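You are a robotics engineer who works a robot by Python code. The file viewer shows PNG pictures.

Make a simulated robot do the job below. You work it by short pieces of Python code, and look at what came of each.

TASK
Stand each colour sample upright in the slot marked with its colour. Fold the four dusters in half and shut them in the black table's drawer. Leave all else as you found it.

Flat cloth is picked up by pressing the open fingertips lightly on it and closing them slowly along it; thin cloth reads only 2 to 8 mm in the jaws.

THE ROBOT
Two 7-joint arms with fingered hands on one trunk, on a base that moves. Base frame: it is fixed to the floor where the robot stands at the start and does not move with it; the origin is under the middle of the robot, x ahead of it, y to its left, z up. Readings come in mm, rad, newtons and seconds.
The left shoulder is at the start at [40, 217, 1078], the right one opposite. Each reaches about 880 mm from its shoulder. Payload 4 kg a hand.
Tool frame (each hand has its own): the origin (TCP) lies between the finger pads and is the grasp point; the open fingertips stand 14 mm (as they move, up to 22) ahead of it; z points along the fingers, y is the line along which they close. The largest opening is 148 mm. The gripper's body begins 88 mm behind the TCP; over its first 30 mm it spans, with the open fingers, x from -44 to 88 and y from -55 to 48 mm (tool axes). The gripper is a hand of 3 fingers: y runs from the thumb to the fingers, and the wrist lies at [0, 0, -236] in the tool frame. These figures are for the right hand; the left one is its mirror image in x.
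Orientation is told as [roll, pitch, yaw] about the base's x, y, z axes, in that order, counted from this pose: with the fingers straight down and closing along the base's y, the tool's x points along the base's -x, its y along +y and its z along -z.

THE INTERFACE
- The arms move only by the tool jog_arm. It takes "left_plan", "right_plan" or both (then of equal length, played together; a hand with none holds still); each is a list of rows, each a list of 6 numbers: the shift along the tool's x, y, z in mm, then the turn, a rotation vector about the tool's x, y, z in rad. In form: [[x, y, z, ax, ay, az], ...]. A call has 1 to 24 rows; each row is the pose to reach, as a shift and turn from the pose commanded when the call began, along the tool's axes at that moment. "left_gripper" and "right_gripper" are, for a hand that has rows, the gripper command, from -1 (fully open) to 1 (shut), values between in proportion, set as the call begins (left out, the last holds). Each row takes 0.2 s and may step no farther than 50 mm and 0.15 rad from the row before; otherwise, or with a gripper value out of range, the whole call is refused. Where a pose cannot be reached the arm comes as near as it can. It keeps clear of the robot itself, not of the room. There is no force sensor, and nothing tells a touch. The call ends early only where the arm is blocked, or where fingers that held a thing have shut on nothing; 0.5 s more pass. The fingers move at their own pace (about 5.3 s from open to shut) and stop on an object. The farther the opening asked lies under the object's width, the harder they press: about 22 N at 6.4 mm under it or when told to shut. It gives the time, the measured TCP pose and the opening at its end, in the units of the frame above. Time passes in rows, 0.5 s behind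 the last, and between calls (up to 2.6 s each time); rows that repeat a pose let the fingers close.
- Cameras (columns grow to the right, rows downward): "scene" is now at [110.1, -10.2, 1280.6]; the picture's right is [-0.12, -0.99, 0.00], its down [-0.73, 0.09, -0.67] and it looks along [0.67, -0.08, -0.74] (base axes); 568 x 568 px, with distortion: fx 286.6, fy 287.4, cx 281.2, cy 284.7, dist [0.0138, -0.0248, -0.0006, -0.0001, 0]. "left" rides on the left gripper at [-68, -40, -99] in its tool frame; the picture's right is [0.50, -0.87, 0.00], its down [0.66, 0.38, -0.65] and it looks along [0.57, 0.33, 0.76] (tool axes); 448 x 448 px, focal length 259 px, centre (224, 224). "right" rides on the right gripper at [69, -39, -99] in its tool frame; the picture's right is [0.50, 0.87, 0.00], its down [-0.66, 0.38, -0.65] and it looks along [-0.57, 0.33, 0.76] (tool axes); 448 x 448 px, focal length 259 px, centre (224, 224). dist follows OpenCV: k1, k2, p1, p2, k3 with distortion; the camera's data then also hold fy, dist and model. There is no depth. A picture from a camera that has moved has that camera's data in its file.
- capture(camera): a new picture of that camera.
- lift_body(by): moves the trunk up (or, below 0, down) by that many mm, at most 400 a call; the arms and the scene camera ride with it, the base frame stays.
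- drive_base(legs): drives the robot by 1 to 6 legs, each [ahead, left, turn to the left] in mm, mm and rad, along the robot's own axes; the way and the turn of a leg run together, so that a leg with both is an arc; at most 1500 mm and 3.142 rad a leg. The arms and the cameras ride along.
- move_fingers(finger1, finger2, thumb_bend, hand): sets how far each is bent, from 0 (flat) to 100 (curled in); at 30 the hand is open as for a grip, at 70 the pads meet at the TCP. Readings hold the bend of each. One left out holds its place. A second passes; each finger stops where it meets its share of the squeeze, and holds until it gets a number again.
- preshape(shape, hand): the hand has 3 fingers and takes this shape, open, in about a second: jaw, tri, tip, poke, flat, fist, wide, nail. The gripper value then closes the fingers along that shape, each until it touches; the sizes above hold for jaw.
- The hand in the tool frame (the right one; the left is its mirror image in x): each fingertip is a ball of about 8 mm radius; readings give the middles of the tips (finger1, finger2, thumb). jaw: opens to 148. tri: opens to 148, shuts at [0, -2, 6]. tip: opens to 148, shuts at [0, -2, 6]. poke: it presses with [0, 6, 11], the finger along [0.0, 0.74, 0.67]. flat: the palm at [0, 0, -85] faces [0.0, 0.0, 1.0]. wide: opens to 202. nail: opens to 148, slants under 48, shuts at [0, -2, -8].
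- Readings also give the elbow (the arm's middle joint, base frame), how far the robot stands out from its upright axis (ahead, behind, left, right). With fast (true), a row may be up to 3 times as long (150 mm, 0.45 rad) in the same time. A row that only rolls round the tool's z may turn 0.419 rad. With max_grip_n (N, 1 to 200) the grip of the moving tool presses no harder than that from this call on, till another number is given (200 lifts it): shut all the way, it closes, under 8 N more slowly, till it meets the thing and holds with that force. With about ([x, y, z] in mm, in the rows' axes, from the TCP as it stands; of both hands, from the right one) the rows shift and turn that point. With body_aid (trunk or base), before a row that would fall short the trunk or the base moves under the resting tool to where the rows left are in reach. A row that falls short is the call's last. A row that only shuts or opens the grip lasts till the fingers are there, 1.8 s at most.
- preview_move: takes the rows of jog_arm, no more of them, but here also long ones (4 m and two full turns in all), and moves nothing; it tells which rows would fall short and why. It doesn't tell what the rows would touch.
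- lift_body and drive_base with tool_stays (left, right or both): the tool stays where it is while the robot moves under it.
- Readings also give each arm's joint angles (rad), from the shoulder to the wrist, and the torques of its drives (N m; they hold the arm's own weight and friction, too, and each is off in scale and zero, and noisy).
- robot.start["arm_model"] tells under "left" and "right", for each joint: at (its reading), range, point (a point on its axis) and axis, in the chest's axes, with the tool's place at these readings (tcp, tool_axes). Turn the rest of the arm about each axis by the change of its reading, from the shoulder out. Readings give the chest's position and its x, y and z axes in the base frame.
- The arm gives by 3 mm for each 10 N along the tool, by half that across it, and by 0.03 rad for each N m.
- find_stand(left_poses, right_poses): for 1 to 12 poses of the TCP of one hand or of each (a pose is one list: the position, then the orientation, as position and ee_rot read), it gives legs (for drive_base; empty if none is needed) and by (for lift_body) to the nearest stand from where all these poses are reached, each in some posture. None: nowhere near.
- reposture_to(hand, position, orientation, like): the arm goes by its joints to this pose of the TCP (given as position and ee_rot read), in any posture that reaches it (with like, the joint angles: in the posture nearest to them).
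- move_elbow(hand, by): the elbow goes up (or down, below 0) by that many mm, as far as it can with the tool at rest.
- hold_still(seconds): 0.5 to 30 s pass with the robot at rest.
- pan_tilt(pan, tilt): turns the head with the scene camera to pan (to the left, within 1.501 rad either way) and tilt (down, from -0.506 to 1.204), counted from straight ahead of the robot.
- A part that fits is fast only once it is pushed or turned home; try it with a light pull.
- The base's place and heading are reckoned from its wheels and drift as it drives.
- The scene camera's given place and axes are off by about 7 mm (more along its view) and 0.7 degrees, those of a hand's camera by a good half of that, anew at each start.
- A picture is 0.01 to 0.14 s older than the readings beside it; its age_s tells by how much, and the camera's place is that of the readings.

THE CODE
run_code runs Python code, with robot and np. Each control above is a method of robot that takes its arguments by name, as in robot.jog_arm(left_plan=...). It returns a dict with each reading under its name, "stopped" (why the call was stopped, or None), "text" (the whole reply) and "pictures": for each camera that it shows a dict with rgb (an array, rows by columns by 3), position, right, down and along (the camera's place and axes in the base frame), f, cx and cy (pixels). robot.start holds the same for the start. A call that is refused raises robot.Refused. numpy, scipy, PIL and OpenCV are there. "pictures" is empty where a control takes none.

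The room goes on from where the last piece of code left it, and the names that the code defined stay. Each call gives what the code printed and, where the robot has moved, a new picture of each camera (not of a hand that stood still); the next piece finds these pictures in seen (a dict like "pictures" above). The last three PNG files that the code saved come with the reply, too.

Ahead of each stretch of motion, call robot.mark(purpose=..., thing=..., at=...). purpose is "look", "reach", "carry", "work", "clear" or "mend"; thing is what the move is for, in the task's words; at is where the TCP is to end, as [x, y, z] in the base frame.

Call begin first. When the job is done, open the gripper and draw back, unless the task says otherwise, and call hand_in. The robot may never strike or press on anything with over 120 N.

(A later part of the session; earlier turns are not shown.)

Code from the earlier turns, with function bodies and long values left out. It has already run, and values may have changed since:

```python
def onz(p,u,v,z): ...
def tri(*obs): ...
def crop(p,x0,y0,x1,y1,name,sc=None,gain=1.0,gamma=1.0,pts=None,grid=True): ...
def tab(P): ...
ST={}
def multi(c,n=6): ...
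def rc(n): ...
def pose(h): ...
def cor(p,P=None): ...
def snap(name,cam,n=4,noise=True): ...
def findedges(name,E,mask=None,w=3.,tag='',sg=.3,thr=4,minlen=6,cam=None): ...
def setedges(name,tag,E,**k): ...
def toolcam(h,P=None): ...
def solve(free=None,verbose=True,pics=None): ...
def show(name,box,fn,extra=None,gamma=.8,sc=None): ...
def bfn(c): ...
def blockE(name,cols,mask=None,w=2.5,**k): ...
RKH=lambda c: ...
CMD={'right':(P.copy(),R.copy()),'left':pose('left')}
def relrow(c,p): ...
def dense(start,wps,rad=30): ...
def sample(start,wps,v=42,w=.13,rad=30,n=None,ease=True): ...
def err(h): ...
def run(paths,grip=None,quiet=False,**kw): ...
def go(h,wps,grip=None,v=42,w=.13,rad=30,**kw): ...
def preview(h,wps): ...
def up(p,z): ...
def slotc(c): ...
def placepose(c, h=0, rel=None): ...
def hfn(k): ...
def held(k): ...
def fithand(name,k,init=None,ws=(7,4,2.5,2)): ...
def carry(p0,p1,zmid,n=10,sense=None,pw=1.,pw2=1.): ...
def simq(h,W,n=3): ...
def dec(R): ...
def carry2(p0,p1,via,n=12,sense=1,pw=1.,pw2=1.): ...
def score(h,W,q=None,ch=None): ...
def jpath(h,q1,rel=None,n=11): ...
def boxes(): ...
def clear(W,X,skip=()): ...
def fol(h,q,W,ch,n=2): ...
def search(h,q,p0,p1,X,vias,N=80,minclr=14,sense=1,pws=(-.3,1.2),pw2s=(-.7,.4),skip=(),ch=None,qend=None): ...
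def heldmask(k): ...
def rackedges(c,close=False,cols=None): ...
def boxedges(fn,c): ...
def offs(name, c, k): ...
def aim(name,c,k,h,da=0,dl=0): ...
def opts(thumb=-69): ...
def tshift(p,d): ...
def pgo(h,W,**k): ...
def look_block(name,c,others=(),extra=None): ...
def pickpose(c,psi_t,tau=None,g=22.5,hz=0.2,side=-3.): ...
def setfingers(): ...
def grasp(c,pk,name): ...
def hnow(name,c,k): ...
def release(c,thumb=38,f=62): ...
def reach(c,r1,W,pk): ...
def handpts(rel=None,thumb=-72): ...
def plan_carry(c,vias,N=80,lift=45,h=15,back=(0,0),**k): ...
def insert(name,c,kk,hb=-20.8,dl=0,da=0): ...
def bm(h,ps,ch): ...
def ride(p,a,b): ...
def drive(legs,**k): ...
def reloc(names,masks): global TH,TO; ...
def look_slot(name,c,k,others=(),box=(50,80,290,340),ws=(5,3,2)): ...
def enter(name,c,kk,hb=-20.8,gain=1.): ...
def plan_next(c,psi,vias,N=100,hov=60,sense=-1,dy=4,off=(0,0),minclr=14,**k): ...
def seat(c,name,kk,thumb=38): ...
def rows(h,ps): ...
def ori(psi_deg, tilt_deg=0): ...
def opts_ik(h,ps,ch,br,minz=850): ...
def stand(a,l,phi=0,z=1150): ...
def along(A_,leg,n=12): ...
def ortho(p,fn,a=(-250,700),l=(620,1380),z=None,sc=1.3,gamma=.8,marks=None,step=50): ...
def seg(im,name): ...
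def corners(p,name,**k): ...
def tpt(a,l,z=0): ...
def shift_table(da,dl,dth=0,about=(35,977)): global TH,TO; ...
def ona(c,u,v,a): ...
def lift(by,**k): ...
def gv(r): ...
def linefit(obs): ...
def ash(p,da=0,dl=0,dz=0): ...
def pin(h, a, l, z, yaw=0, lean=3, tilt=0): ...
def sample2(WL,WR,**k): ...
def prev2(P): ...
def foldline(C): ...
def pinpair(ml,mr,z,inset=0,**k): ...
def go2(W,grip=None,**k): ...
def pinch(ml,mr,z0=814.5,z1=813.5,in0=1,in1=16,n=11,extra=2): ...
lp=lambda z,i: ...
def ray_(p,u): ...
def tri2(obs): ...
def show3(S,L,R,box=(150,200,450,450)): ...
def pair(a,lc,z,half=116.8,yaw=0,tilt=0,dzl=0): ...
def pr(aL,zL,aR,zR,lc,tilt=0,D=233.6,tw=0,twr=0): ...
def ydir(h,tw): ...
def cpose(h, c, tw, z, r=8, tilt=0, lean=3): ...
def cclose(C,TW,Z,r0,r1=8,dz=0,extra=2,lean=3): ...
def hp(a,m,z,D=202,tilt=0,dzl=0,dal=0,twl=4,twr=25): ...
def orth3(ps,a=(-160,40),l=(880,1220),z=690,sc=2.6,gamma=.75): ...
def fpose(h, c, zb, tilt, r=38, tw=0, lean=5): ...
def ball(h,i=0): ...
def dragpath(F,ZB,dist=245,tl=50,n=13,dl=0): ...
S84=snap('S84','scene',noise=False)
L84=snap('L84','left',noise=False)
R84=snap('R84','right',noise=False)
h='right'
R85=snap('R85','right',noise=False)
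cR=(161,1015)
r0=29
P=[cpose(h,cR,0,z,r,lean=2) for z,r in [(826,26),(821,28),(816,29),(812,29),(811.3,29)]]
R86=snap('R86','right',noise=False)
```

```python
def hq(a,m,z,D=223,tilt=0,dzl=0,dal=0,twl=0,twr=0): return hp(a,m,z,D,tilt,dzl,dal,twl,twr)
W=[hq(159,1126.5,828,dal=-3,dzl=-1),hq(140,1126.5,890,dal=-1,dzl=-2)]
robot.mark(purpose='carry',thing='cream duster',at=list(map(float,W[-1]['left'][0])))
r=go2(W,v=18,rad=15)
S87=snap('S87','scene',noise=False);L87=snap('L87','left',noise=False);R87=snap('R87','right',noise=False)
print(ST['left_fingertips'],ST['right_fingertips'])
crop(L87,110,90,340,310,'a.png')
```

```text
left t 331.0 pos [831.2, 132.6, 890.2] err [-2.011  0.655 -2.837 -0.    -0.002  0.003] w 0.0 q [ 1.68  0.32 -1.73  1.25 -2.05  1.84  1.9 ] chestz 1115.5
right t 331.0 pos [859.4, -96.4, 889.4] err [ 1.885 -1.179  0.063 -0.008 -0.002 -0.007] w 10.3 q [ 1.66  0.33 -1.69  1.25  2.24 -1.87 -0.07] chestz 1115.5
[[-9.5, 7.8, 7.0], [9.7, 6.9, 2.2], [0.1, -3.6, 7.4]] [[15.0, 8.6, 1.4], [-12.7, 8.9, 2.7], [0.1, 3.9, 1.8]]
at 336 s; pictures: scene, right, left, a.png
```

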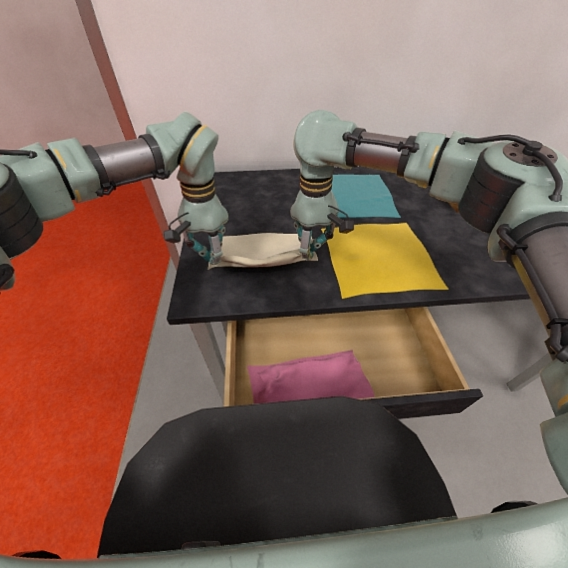

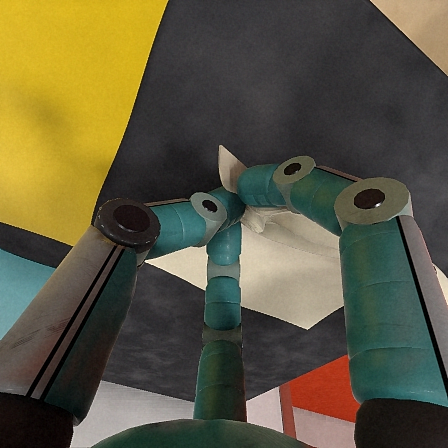

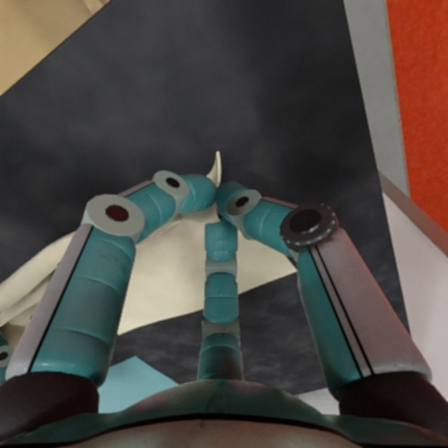

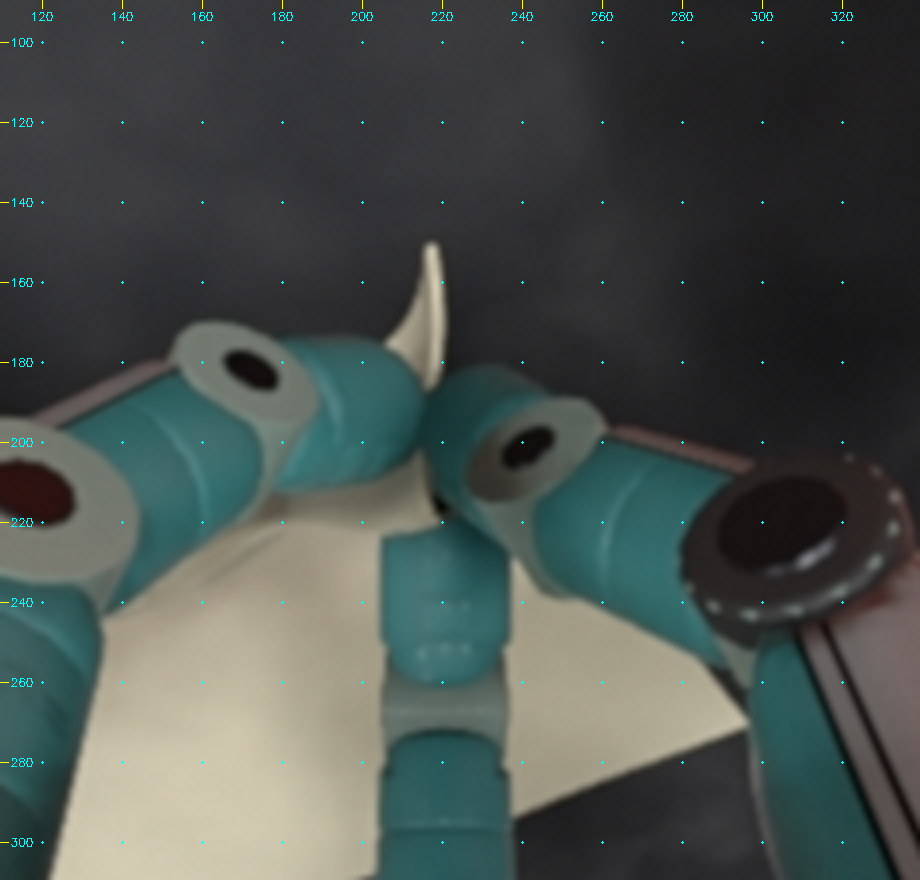

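```python
m1=1018
W=[hq(105,1120,985,224),hq(40,1085,1020,224),hq(-70,1035,1005,224,tilt=-6),hq(-140,m1,922,224,tilt=-12)]
Wf=[hq(-150,m1,893,224,tilt=-12),hq(-85,m1,878,224,tilt=-4),hq(-45,m1,830,224,tilt=10),hq(-18,m1,772,224,tilt=22),hq(-50,m1,735,224,tilt=10),hq(-82,m1,716,224,tilt=-5)]
P=sample2([w['left'] for w in W+Wf],[w['right'] for w in W+Wf],v=30,rad=10)
print(len(P['left']),prev2(P))
for h in P: print(h,score(h,P[h]))
robot.mark(purpose='carry',thing='cream duster',at=list(map(float,W[-1]['left'][0])))
r=go2(W,v=32,rad=35)
S88=snap('S88','scene',noise=False);L88=snap('L88','left',noise=False);R88=snap('R88','right',noise=False)
show3(S88,L88,R88,box=(220,280,440,420))
```

```text
26 True
left {'err': np.float64(0.1), 'q2max': np.float64(0.36), 'marg': np.float64(0.06), 'q6': (np.float64(1.7), np.float64(2.08)), 'end': array([ 1.3 ,  0.22, -1.79,  1.82, -2.33,  1.7 ,  2.69]), 'elbz': 1014}
right {'err': np.float64(0.1), 'q2max': np.float64(0.87), 'marg': np.float64(0.18), 'q6': (np.float64(-1.99), np.float64(-1.59)), 'end': array([ 1.34,  0.8 , -1.85,  2.06,  1.75, -1.59,  0.23]), 'elbz': 1045}
left t 344.0 pos [567.5, -6.6, 923.0] err [-2.329  0.078 -1.284 -0.004  0.001 -0.001] w 0.0 q [ 1.62  0.24 -1.49  2.07 -1.93  1.99  2.76] chestz 1115.6
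right t 344.0 pos [595.5, -237.8, 919.7] err [ 0.954 -1.576  1.888 -0.008 -0.002 -0.002] w 10.3 q [ 1.9   0.88 -1.84  2.33  2.47 -1.81  0.38] chestz 1115.6
at 349 s; pictures: scene, right, left, a.png, b.png
```

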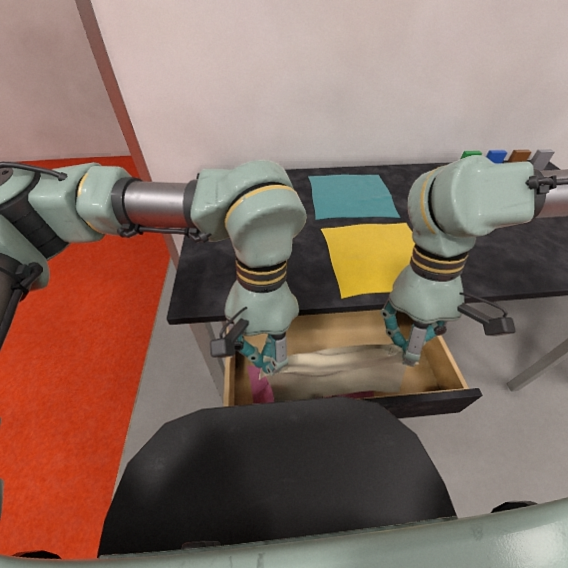

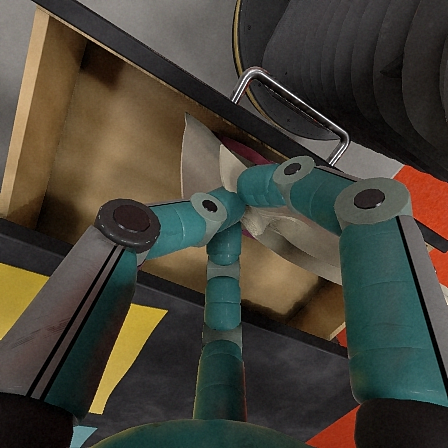

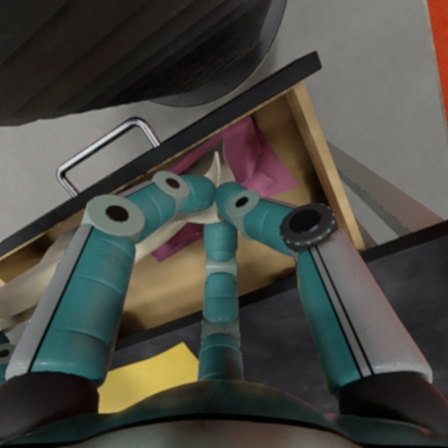

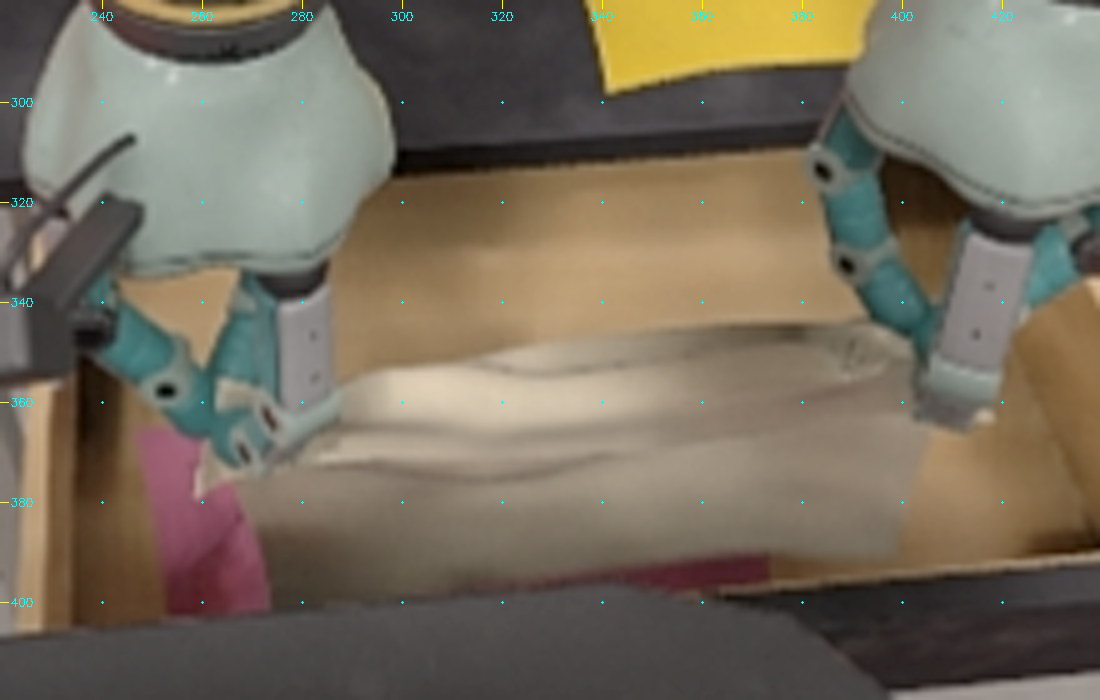

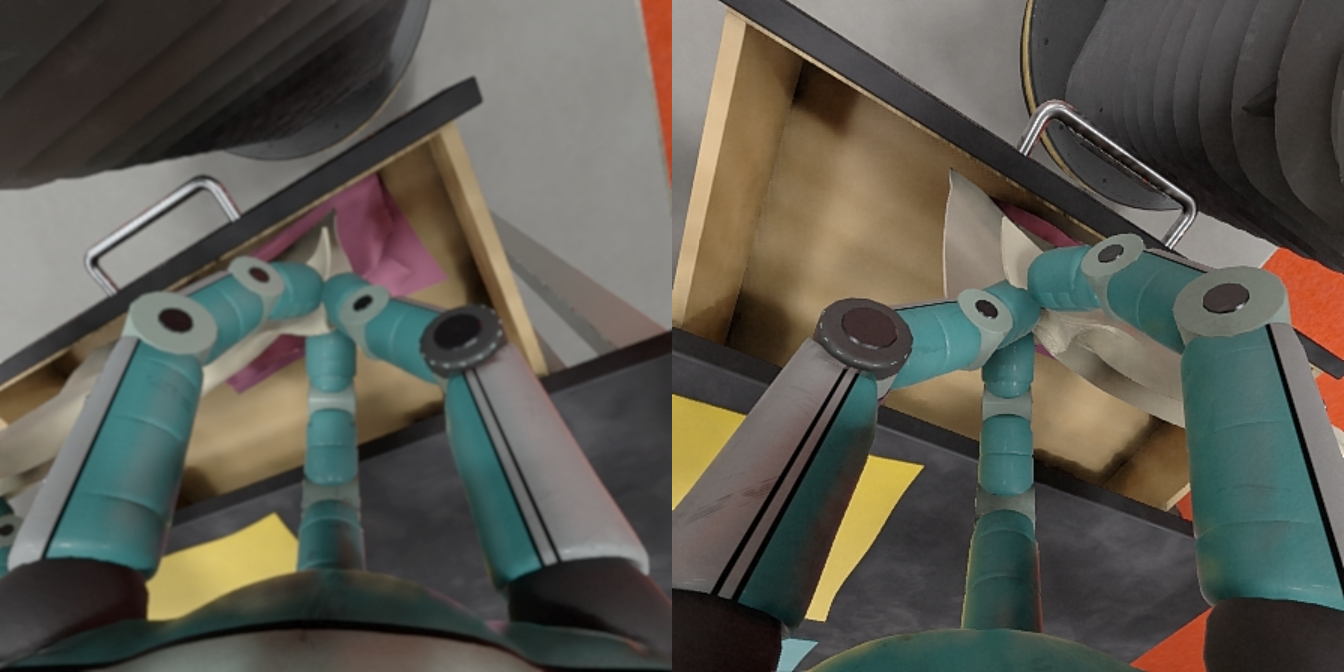

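```python
X,e=tri((cor(S88),398.5,391),(cor(R88),185,112.5));print(tab(X),e)
for z in (700,715,730): print(z,tab(onz(cor(L88),224,138,z)).round(),[tab(onz(cor(S88),*u,z)).round().tolist() for u in [(370,391),(330,396)]],[tab(onz(cor(R88),*u,z)).round().tolist() for u in [(218,137),(250,162)]],tab(onz(cor(L88),170,172,z)).round())
print(tab(pose('left')[0]),tab(pose('right')[0]))
crop(multi('left',6),130,100,310,260,'a.png',gamma=.7)
```

```text
[-145.547  866.035  745.615] [array([-0.1, -0.1]), array([-0. , -0.2])]
700 [-141. 1120.  700.] [[-124.0, 908.0, 700.0], [-127.0, 997.0, 700.0]] [[-134.0, 912.0, 700.0], [-128.0, 964.0, 700.0]] [-138. 1034.  700.]
715 [-143. 1123.  715.] [[-130.0, 913.0, 715.0], [-133.0, 1000.0, 715.0]] [[-137.0, 911.0, 715.0], [-130.0, 960.0, 715.0]] [-140. 1041.  715.]
730 [-145. 1125.  730.] [[-135.0, 918.0, 730.0], [-138.0, 1003.0, 730.0]] [[-139.0, 909.0, 730.0], [-133.0, 955.0, 730.0]] [-142. 1047.  730.]
[-140.723 1133.535  923.   ] [-140.019  900.647  919.7  ]
at 354 s; pictures: a.png
```

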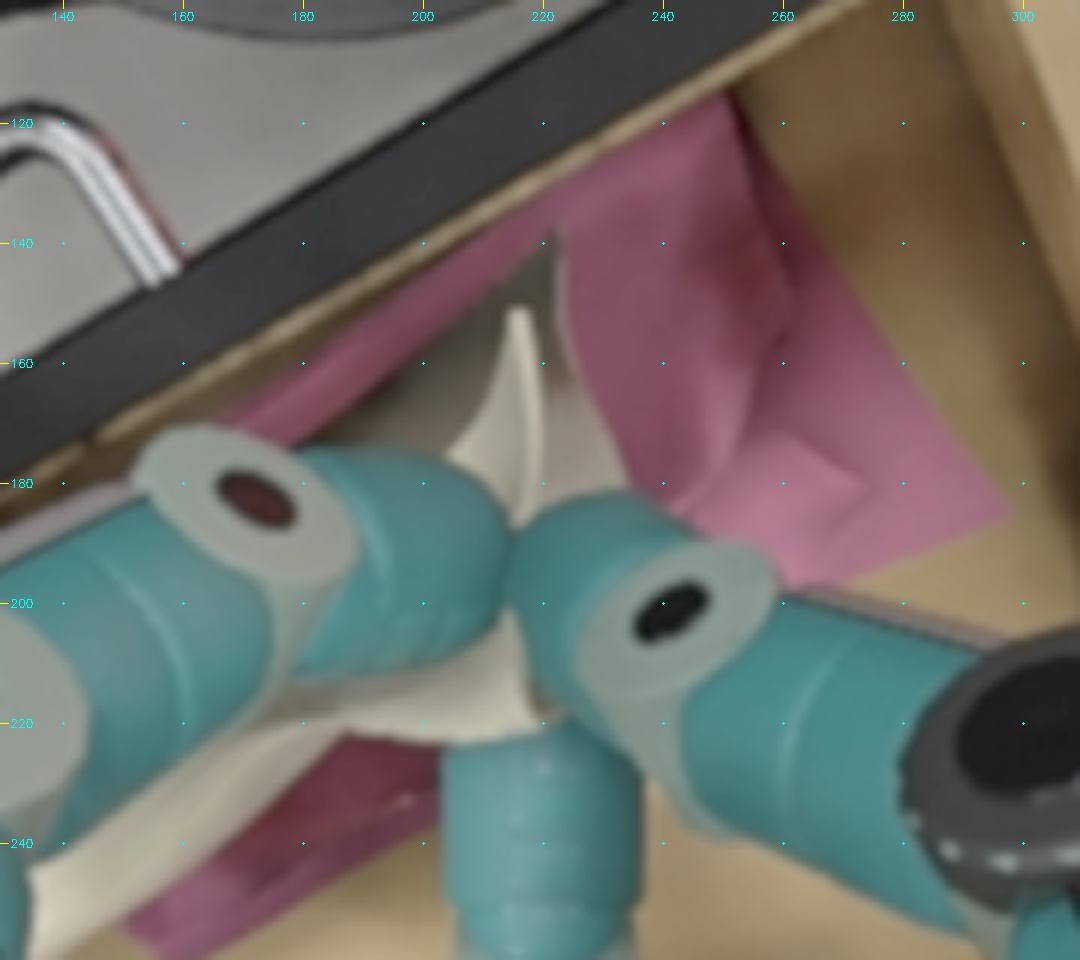

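```python
m1=1016
Wa=[hq(-150,m1,892,224,tilt=-12,dzl=20),hq(-152,m1,877,224,tilt=-12,dzl=25)]
Wb=[hq(-88,m1,861,224,tilt=-6,dzl=25)]
Wc=[hq(-45,m1,808,224,tilt=10,dzl=25),hq(-19,m1,750,224,tilt=22,dzl=25)]
robot.mark(purpose='carry',thing='cream duster',at=list(map(float,Wc[-1]['left'][0])))
P={h:sample(CMD[h],[w[h] for w in Wa],n=4,rad=8)+sample(Wa[-1][h],[Wb[0][h]],n=5,ease=False)+sample(Wb[0][h],[w[h] for w in Wc],n=8,rad=20) for h in CMD}
for h in P: print(h,score(h,P[h]))
if prev2(P): r=run(P)
S89=snap('S89','scene',noise=False);L89=snap('L89','left',noise=False);R89=snap('R89','right',noise=False)
orth3((S89,L89,R89),a=(-160,40),l=(840,1200),z=694,sc=2.5,gamma=.9)
```

```text
right {'err': np.float64(0.1), 'q2max': np.float64(0.87), 'marg': np.float64(0.16), 'q6': (np.float64(-1.8), np.float64(-1.64)), 'end': array([ 1.32,  0.85, -1.83,  2.25,  1.24, -1.64,  0.49]), 'elbz': 1043}
left {'err': np.float64(0.1), 'q2max': np.float64(0.24), 'marg': np.float64(0.06), 'q6': (np.float64(1.79), np.float64(1.98)), 'end': array([ 1.46,  0.2 , -1.88,  2.03, -2.74,  1.82,  2.94]), 'elbz': 1066}
right t 358.8 pos [712.0, -222.6, 746.8] err [ 1.934  1.145  1.479 -0.012 -0.007 -0.003] w 9.8 q [ 1.31  0.86 -1.84  2.27  1.21 -1.63  0.5 ] chestz 1117.7
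left t 358.8 pos [684.2, 4.1, 776.3] err [-1.206  0.341 -3.044 -0.001  0.005  0.001] w 0.0 q [ 1.5   0.18 -1.93  2.06 -2.72  1.78  3.02] chestz 1117.7
at 359 s; pictures: scene, right, left, a.png
```

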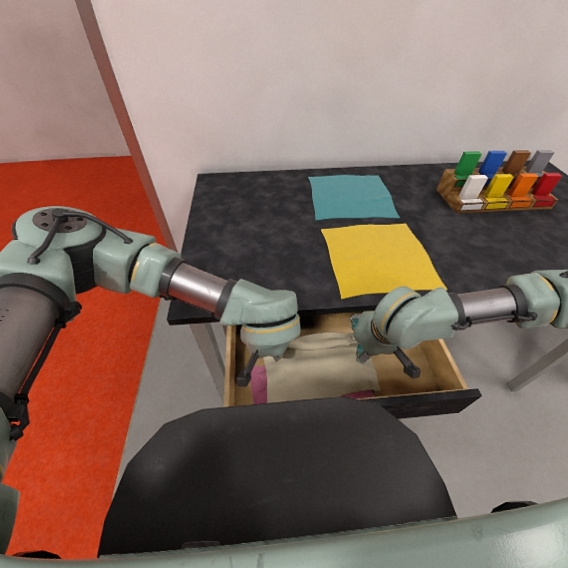

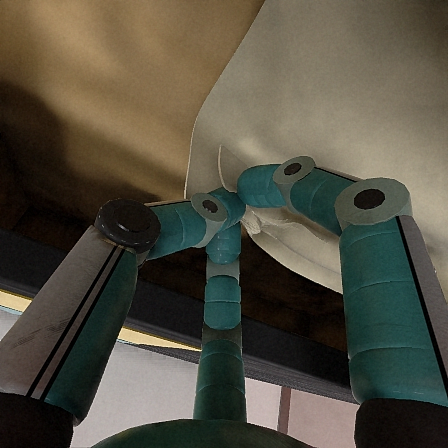

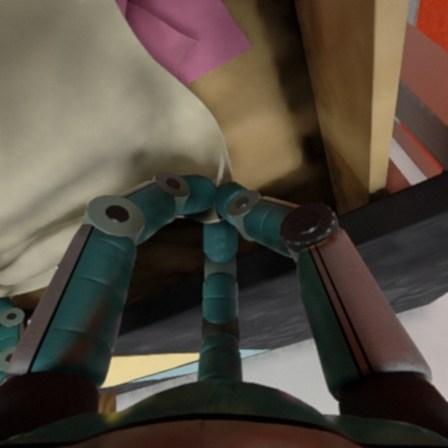

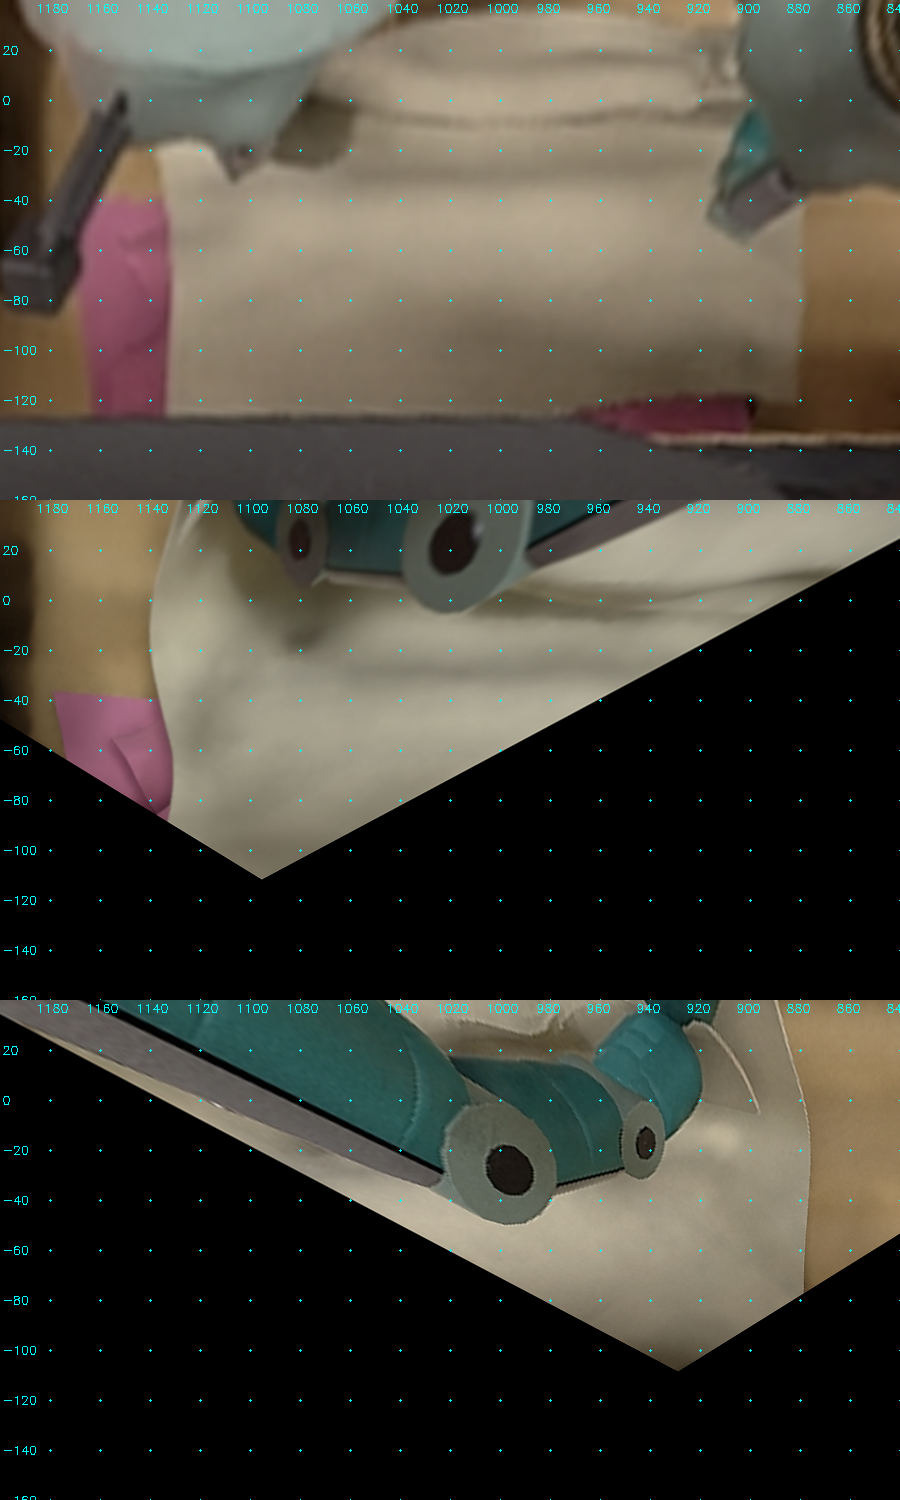

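```python
W=[hq(-36,1013,730,224,tilt=14,dzl=18,dal=-10),hq(-60,1010,714,224,tilt=3,dzl=8,dal=-26),hq(-70,1008,708,224,tilt=-3,dzl=0,dal=-32,twl=-8,twr=-8)]
robot.mark(purpose='work',thing='cream duster',at=list(map(float,W[-1]['left'][0])))
P=sample2([w['left'] for w in W],[w['right'] for w in W],v=15,rad=15,w=.1)
for h in P: print(h,score(h,P[h]))
if prev2(P): r=run(P)
S90=snap('S90','scene',noise=False);L90=snap('L90','left',noise=False);R90=snap('R90','right',noise=False)
orth3((S90,L90,R90),a=(-160,40),l=(840,1200),z=697,sc=2.5,gamma=.9)
print(tab(pose('left')[0]),tab(pose('right')[0]))
```

```text
left {'err': np.float64(0.1), 'q2max': np.float64(0.21), 'marg': np.float64(0.08), 'q6': (np.float64(1.74), np.float64(1.83)), 'end': array([ 1.26,  0.2 , -1.77,  1.82, -2.42,  1.74,  2.71]), 'elbz': 1001}
right {'err': np.float64(0.1), 'q2max': np.float64(0.85), 'marg': np.float64(0.29), 'q6': (np.float64(-1.61), np.float64(-1.52)), 'end': array([ 1.35,  0.78, -1.88,  1.97,  1.71, -1.53,  0.13]), 'elbz': 1046}
left t 361.3 pos [622.1, -11.5, 710.3] err [-1.536  0.111 -2.841  0.002  0.001  0.001] w 0.0 q [ 1.3   0.19 -1.82  1.85 -2.37  1.69  2.77] chestz 1117.7
right t 361.3 pos [680.6, -234.1, 705.4] err [ 1.301  0.988  2.015 -0.012 -0.    -0.001] w 9.8 q [ 1.35  0.8  -1.87  1.99  1.7  -1.52  0.14] chestz 1117.7
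[ -87.074 1122.269  710.3  ] [-55.072 894.346 705.4  ]
at 361 s; pictures: scene, right, left, a.png
```

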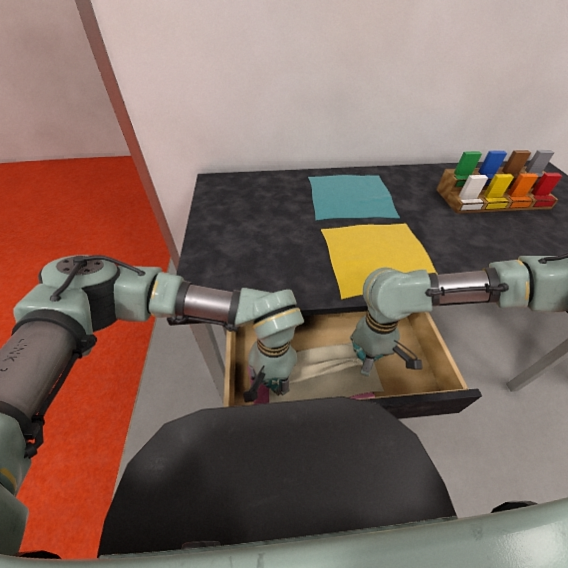

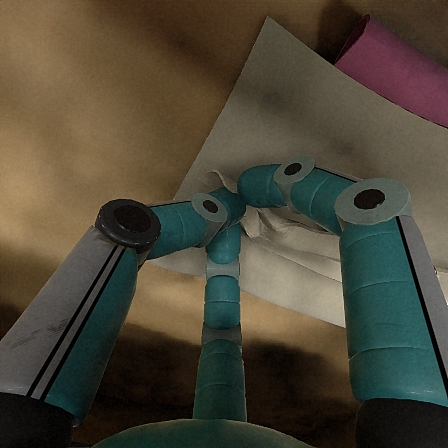

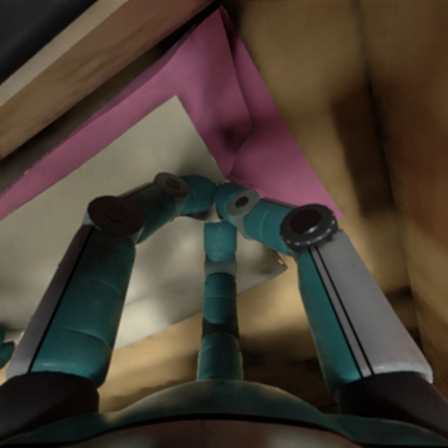

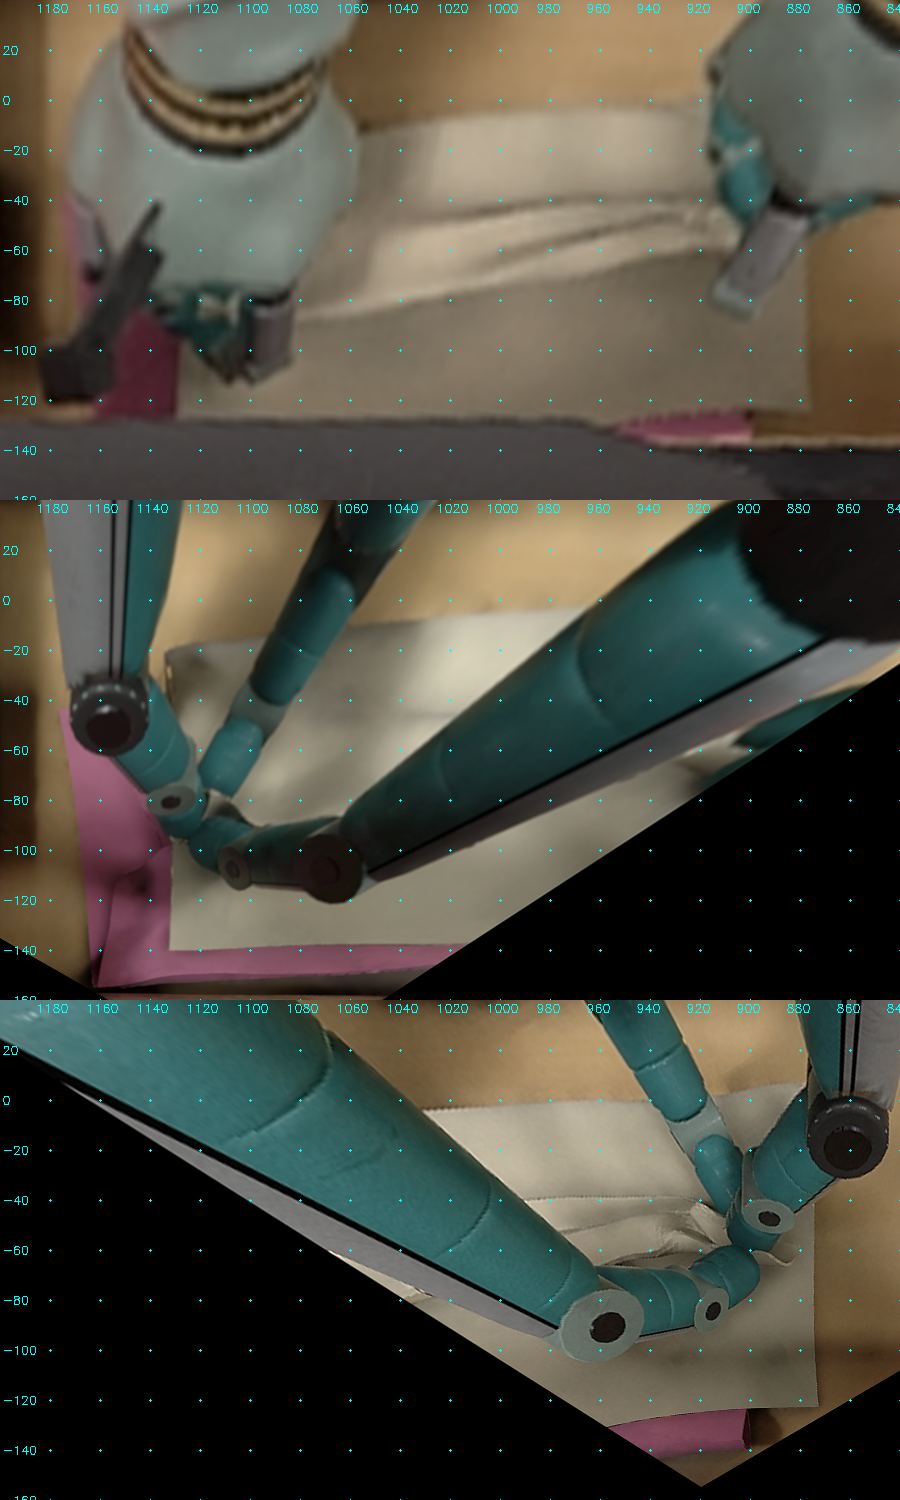

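```python
crop(multi('right',8),160,130,360,330,'a.png',gamma=.8);crop(multi('left',8),0,130,300,400,'b.png',gamma=.8)
crop(multi('scene',8),255,335,395,410,'c.png',gamma=.9,grid=False)
```

```text
at 361 s; pictures: a.png, b.png, c.png
```

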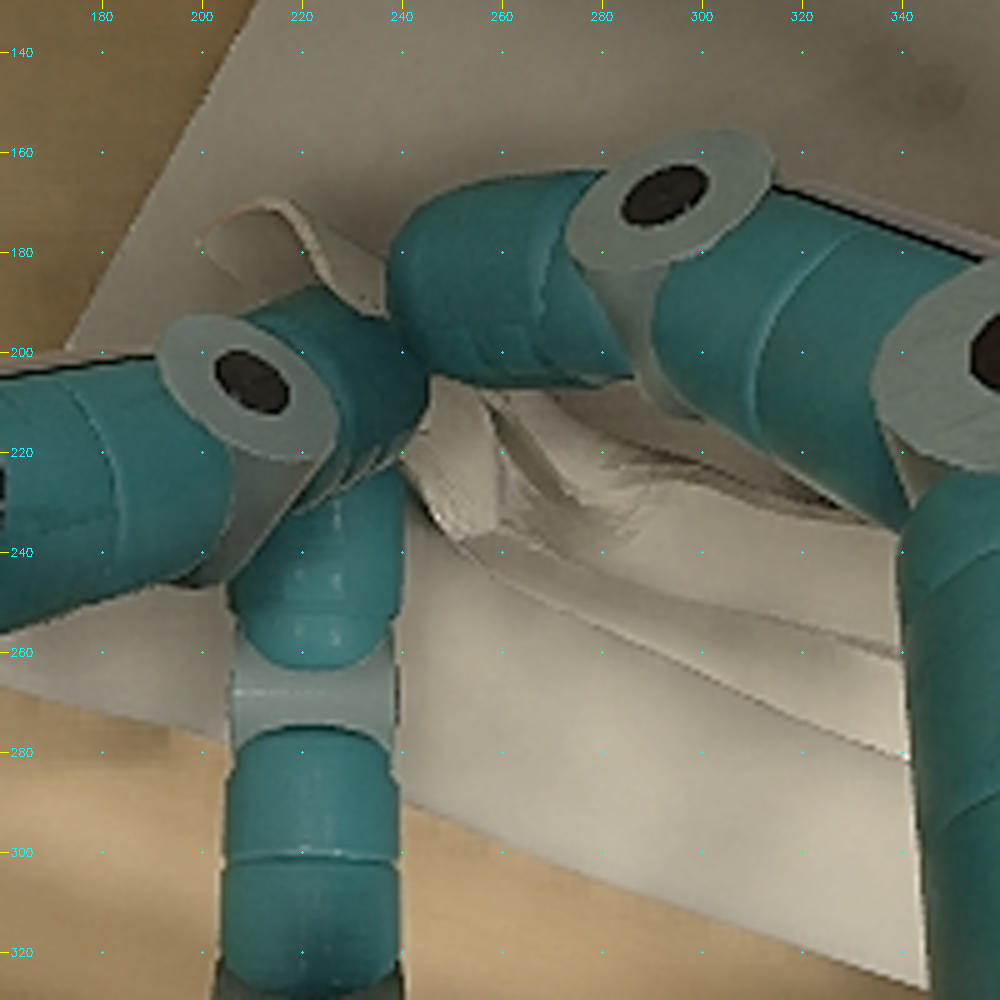

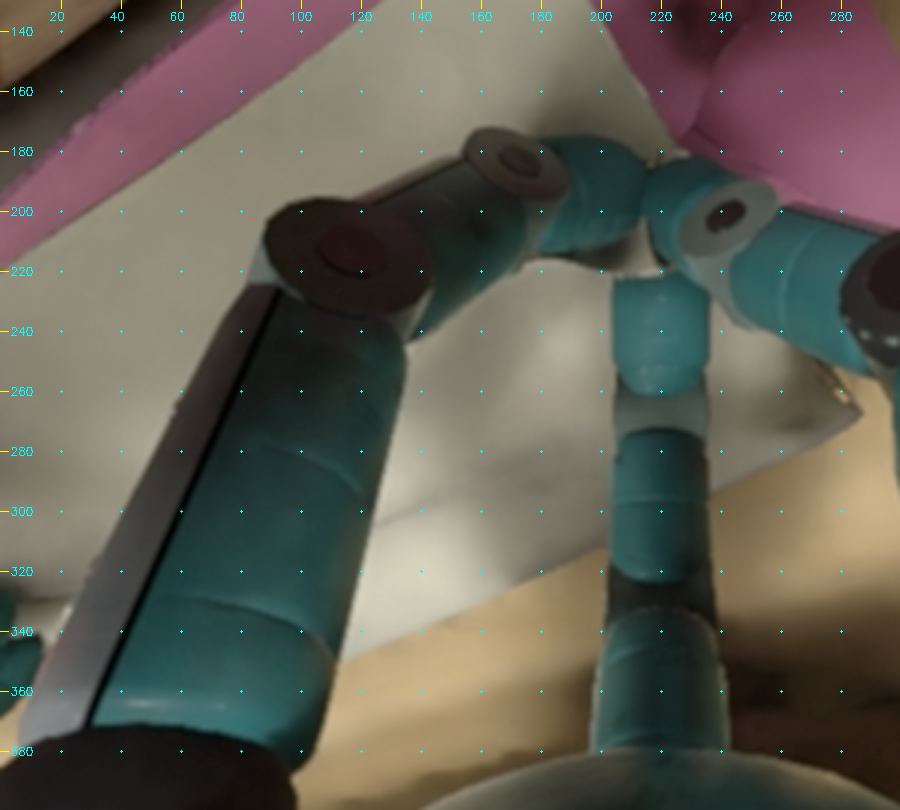

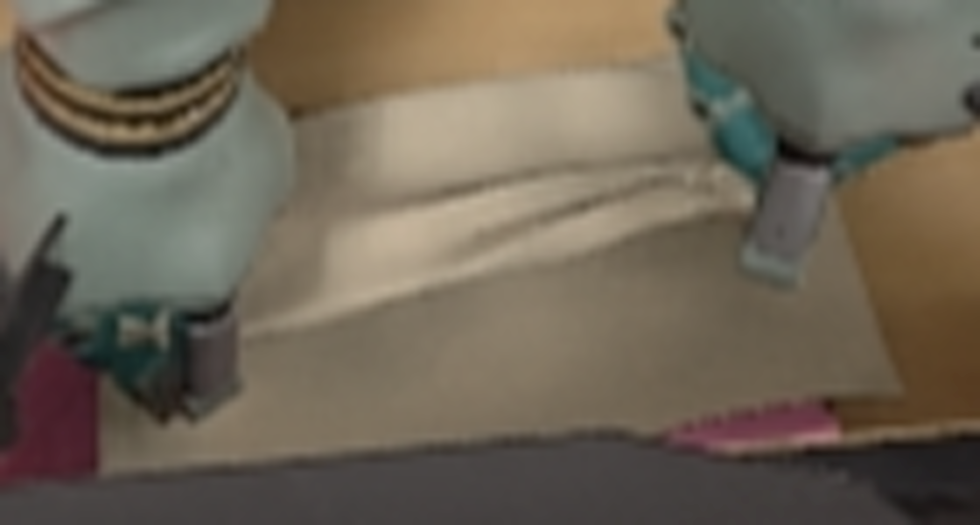

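```python
W=[hq(-68,1008,730,224,tilt=-14,dzl=0,dal=-32,twl=-8,twr=-8),hq(-86,1008,746,224,tilt=-30,dzl=-2,dal=-30,twl=-8,twr=-8)]
robot.mark(purpose='mend',thing='cream duster',at=list(map(float,W[-1]['left'][0])))
P=sample2([w['left'] for w in W],[w['right'] for w in W],v=15,rad=15,w=.11)
for h in P: print(h,score(h,P[h]))
if prev2(P): r=run(P)
S91=snap('S91','scene',noise=False);L91=snap('L91','left',noise=False);R91=snap('R91','right',noise=False)
crop(multi('scene',6),255,335,405,410,'c.png',gamma=.9);crop(R91,140,110,400,350,'a.png',gamma=.8);crop(L91,0,110,300,400,'b.png',gamma=.8)
```

```text
left {'err': np.float64(0.0), 'q2max': np.float64(0.19), 'marg': np.float64(0.32), 'q6': (np.float64(1.68), np.float64(1.84)), 'end': array([ 1.31,  0.15, -1.75,  1.47, -1.9 ,  1.84,  2.26]), 'elbz': 1015}
right {'err': np.float64(0.0), 'q2max': np.float64(0.77), 'marg': np.float64(0.45), 'q6': (np.float64(-1.79), np.float64(-1.55)), 'end': array([ 1.44,  0.64, -1.94,  1.6 ,  2.41, -1.79, -0.12]), 'elbz': 1054}
left t 363.2 pos [609.5, -13.4, 745.2] err [-2.983  0.732 -1.355 -0.001  0.004  0.005] w 0.0 q [ 1.31  0.16 -1.74  1.51 -1.91  1.84  2.29] chestz 1117.7
right t 363.2 pos [667.1, -235.9, 743.0] err [-0.114  0.91   1.702 -0.006 -0.006 -0.01 ] w 9.6 q [ 1.45  0.66 -1.93  1.64  2.4  -1.78 -0.12] chestz 1117.7
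at 363 s; pictures: scene, right, left, c.png, a.png, b.png
```

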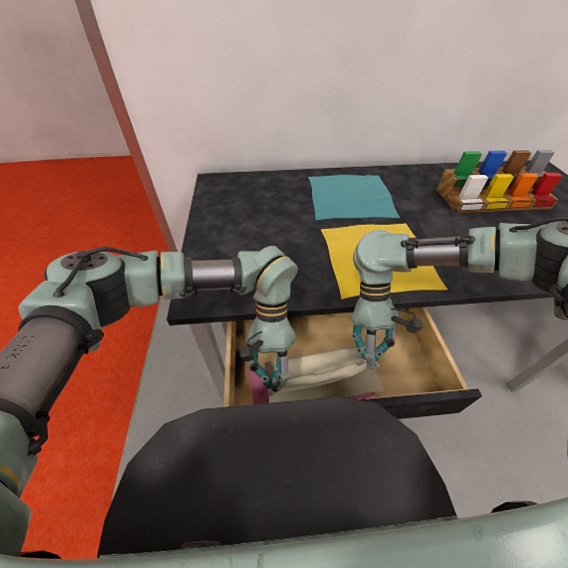

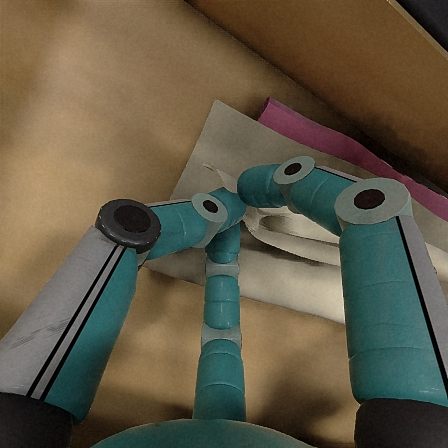

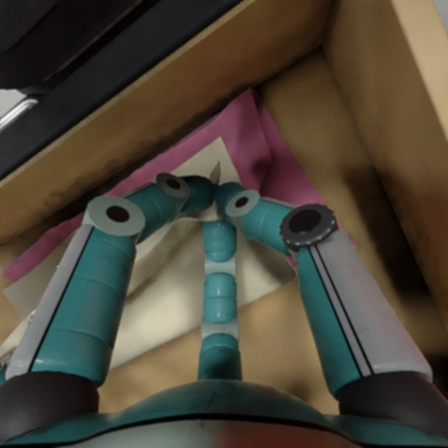

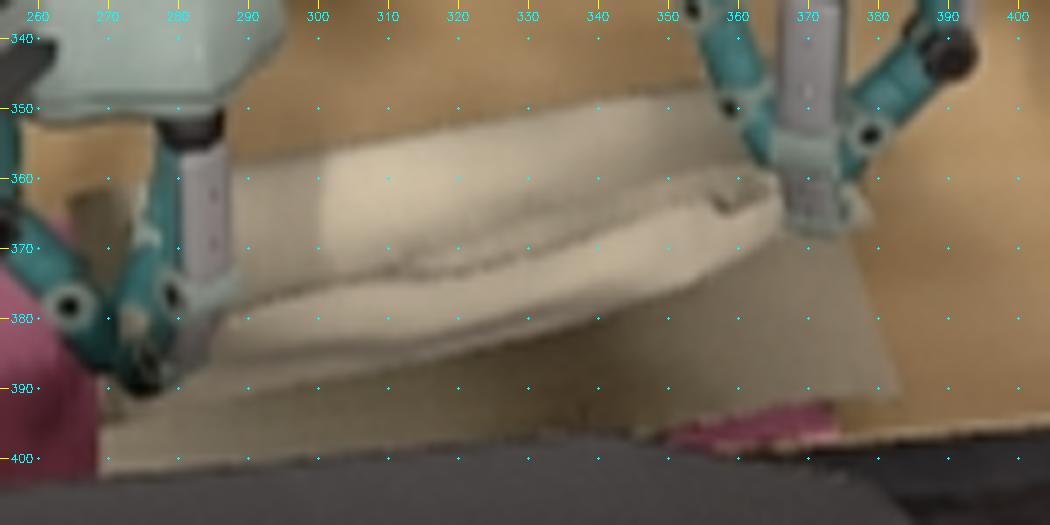

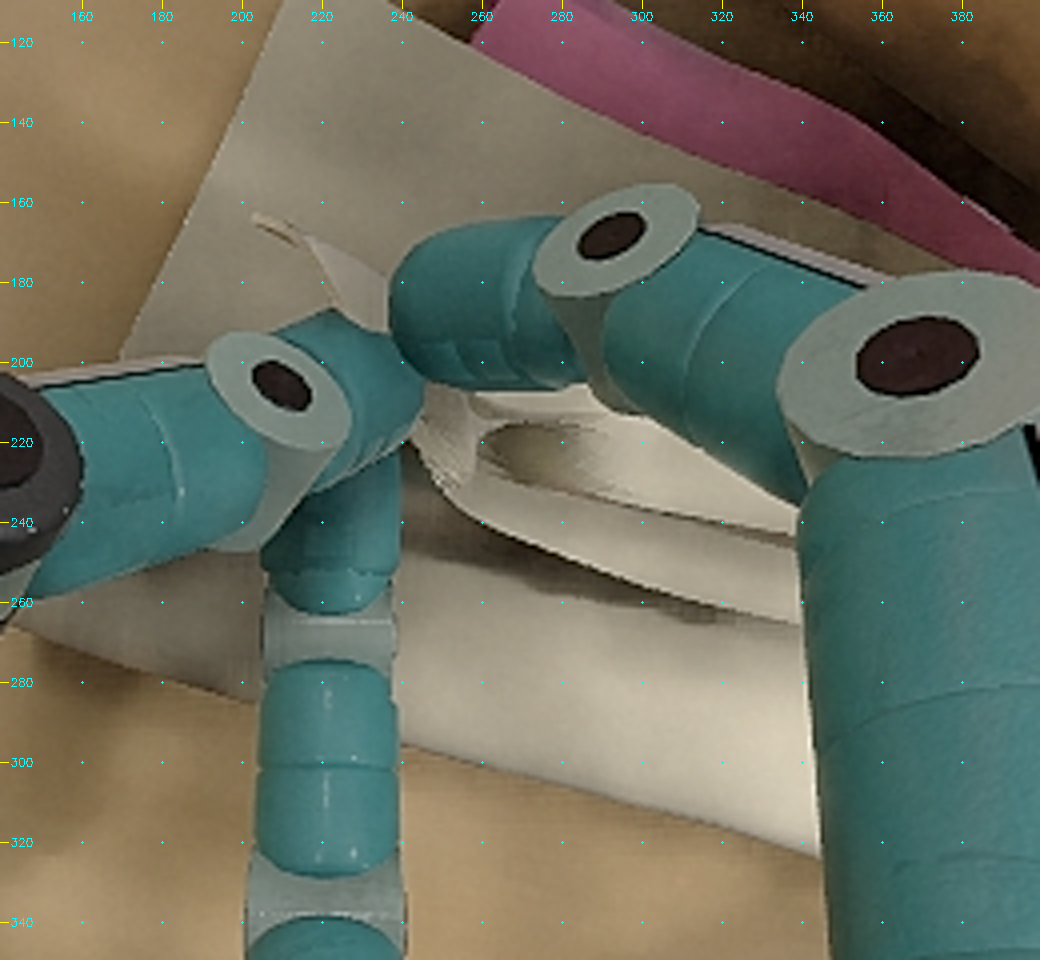

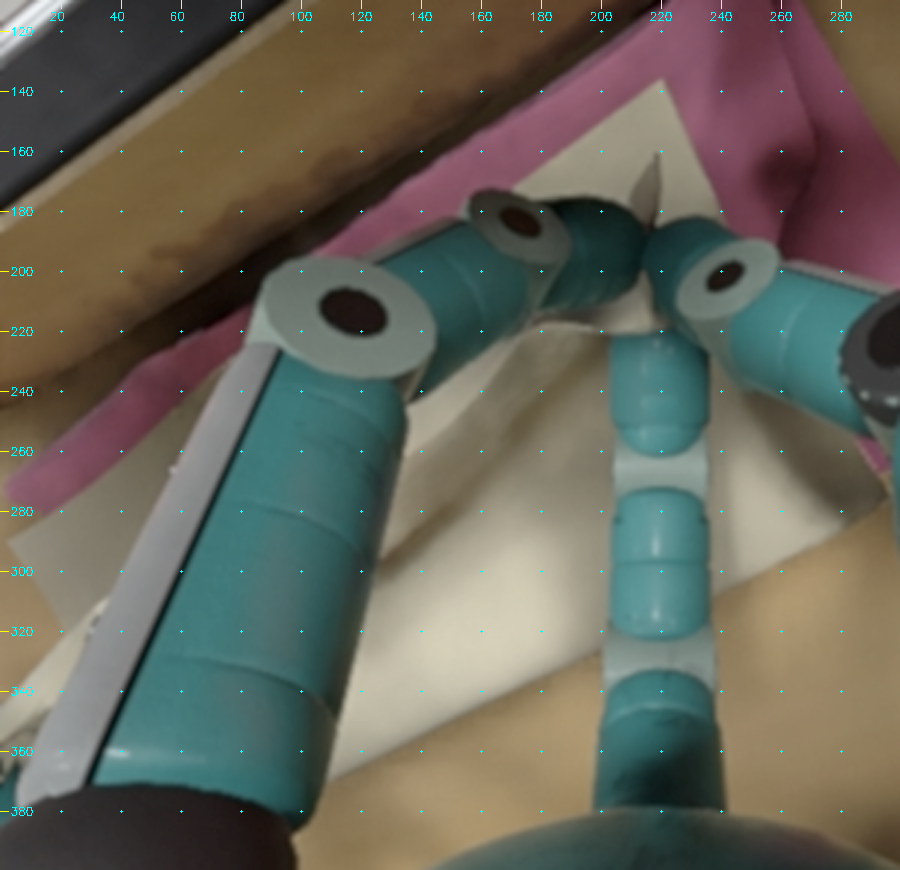

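```python
k=dict(twl=-8,twr=-8,dal=-28)
W=[hq(-96,1008,736,224,tilt=-31,dzl=-3,**k),hq(-84,1008,724,224,tilt=-28,dzl=-3,**k),hq(-66,1008,711,224,tilt=-18,dzl=-2,**k)]
robot.mark(purpose='work',thing='cream duster',at=list(map(float,W[-1]['left'][0])))
r=go2(W,v=9,rad=6,w=.1)
S92=snap('S92','scene',noise=False);L92=snap('L92','left',noise=False);R92=snap('R92','right',noise=False)
crop(multi('scene',6),255,335,405,410,'c.png',gamma=.9);crop(R92,140,110,400,350,'b.png',gamma=.8)
orth3((S92,),a=(-160,40),l=(840,1200),z=697,sc=2.8,gamma=.9)
```

```text
left t 365.2 pos [629.7, -10.4, 710.8] err [-2.13   0.206 -2.163  0.002  0.002  0.   ] w 0.0 q [ 1.29  0.17 -1.77  1.58 -2.08  1.72  2.44] chestz 1117.7
right t 365.2 pos [684.5, -233.6, 708.5] err [ 0.477  1.289  1.77  -0.012 -0.001 -0.009] w 8.4 q [ 1.38  0.7  -1.88  1.72  2.08 -1.61 -0.08] chestz 1117.7
at 366 s; pictures: scene, right, left, c.png, b.png, a.png
```

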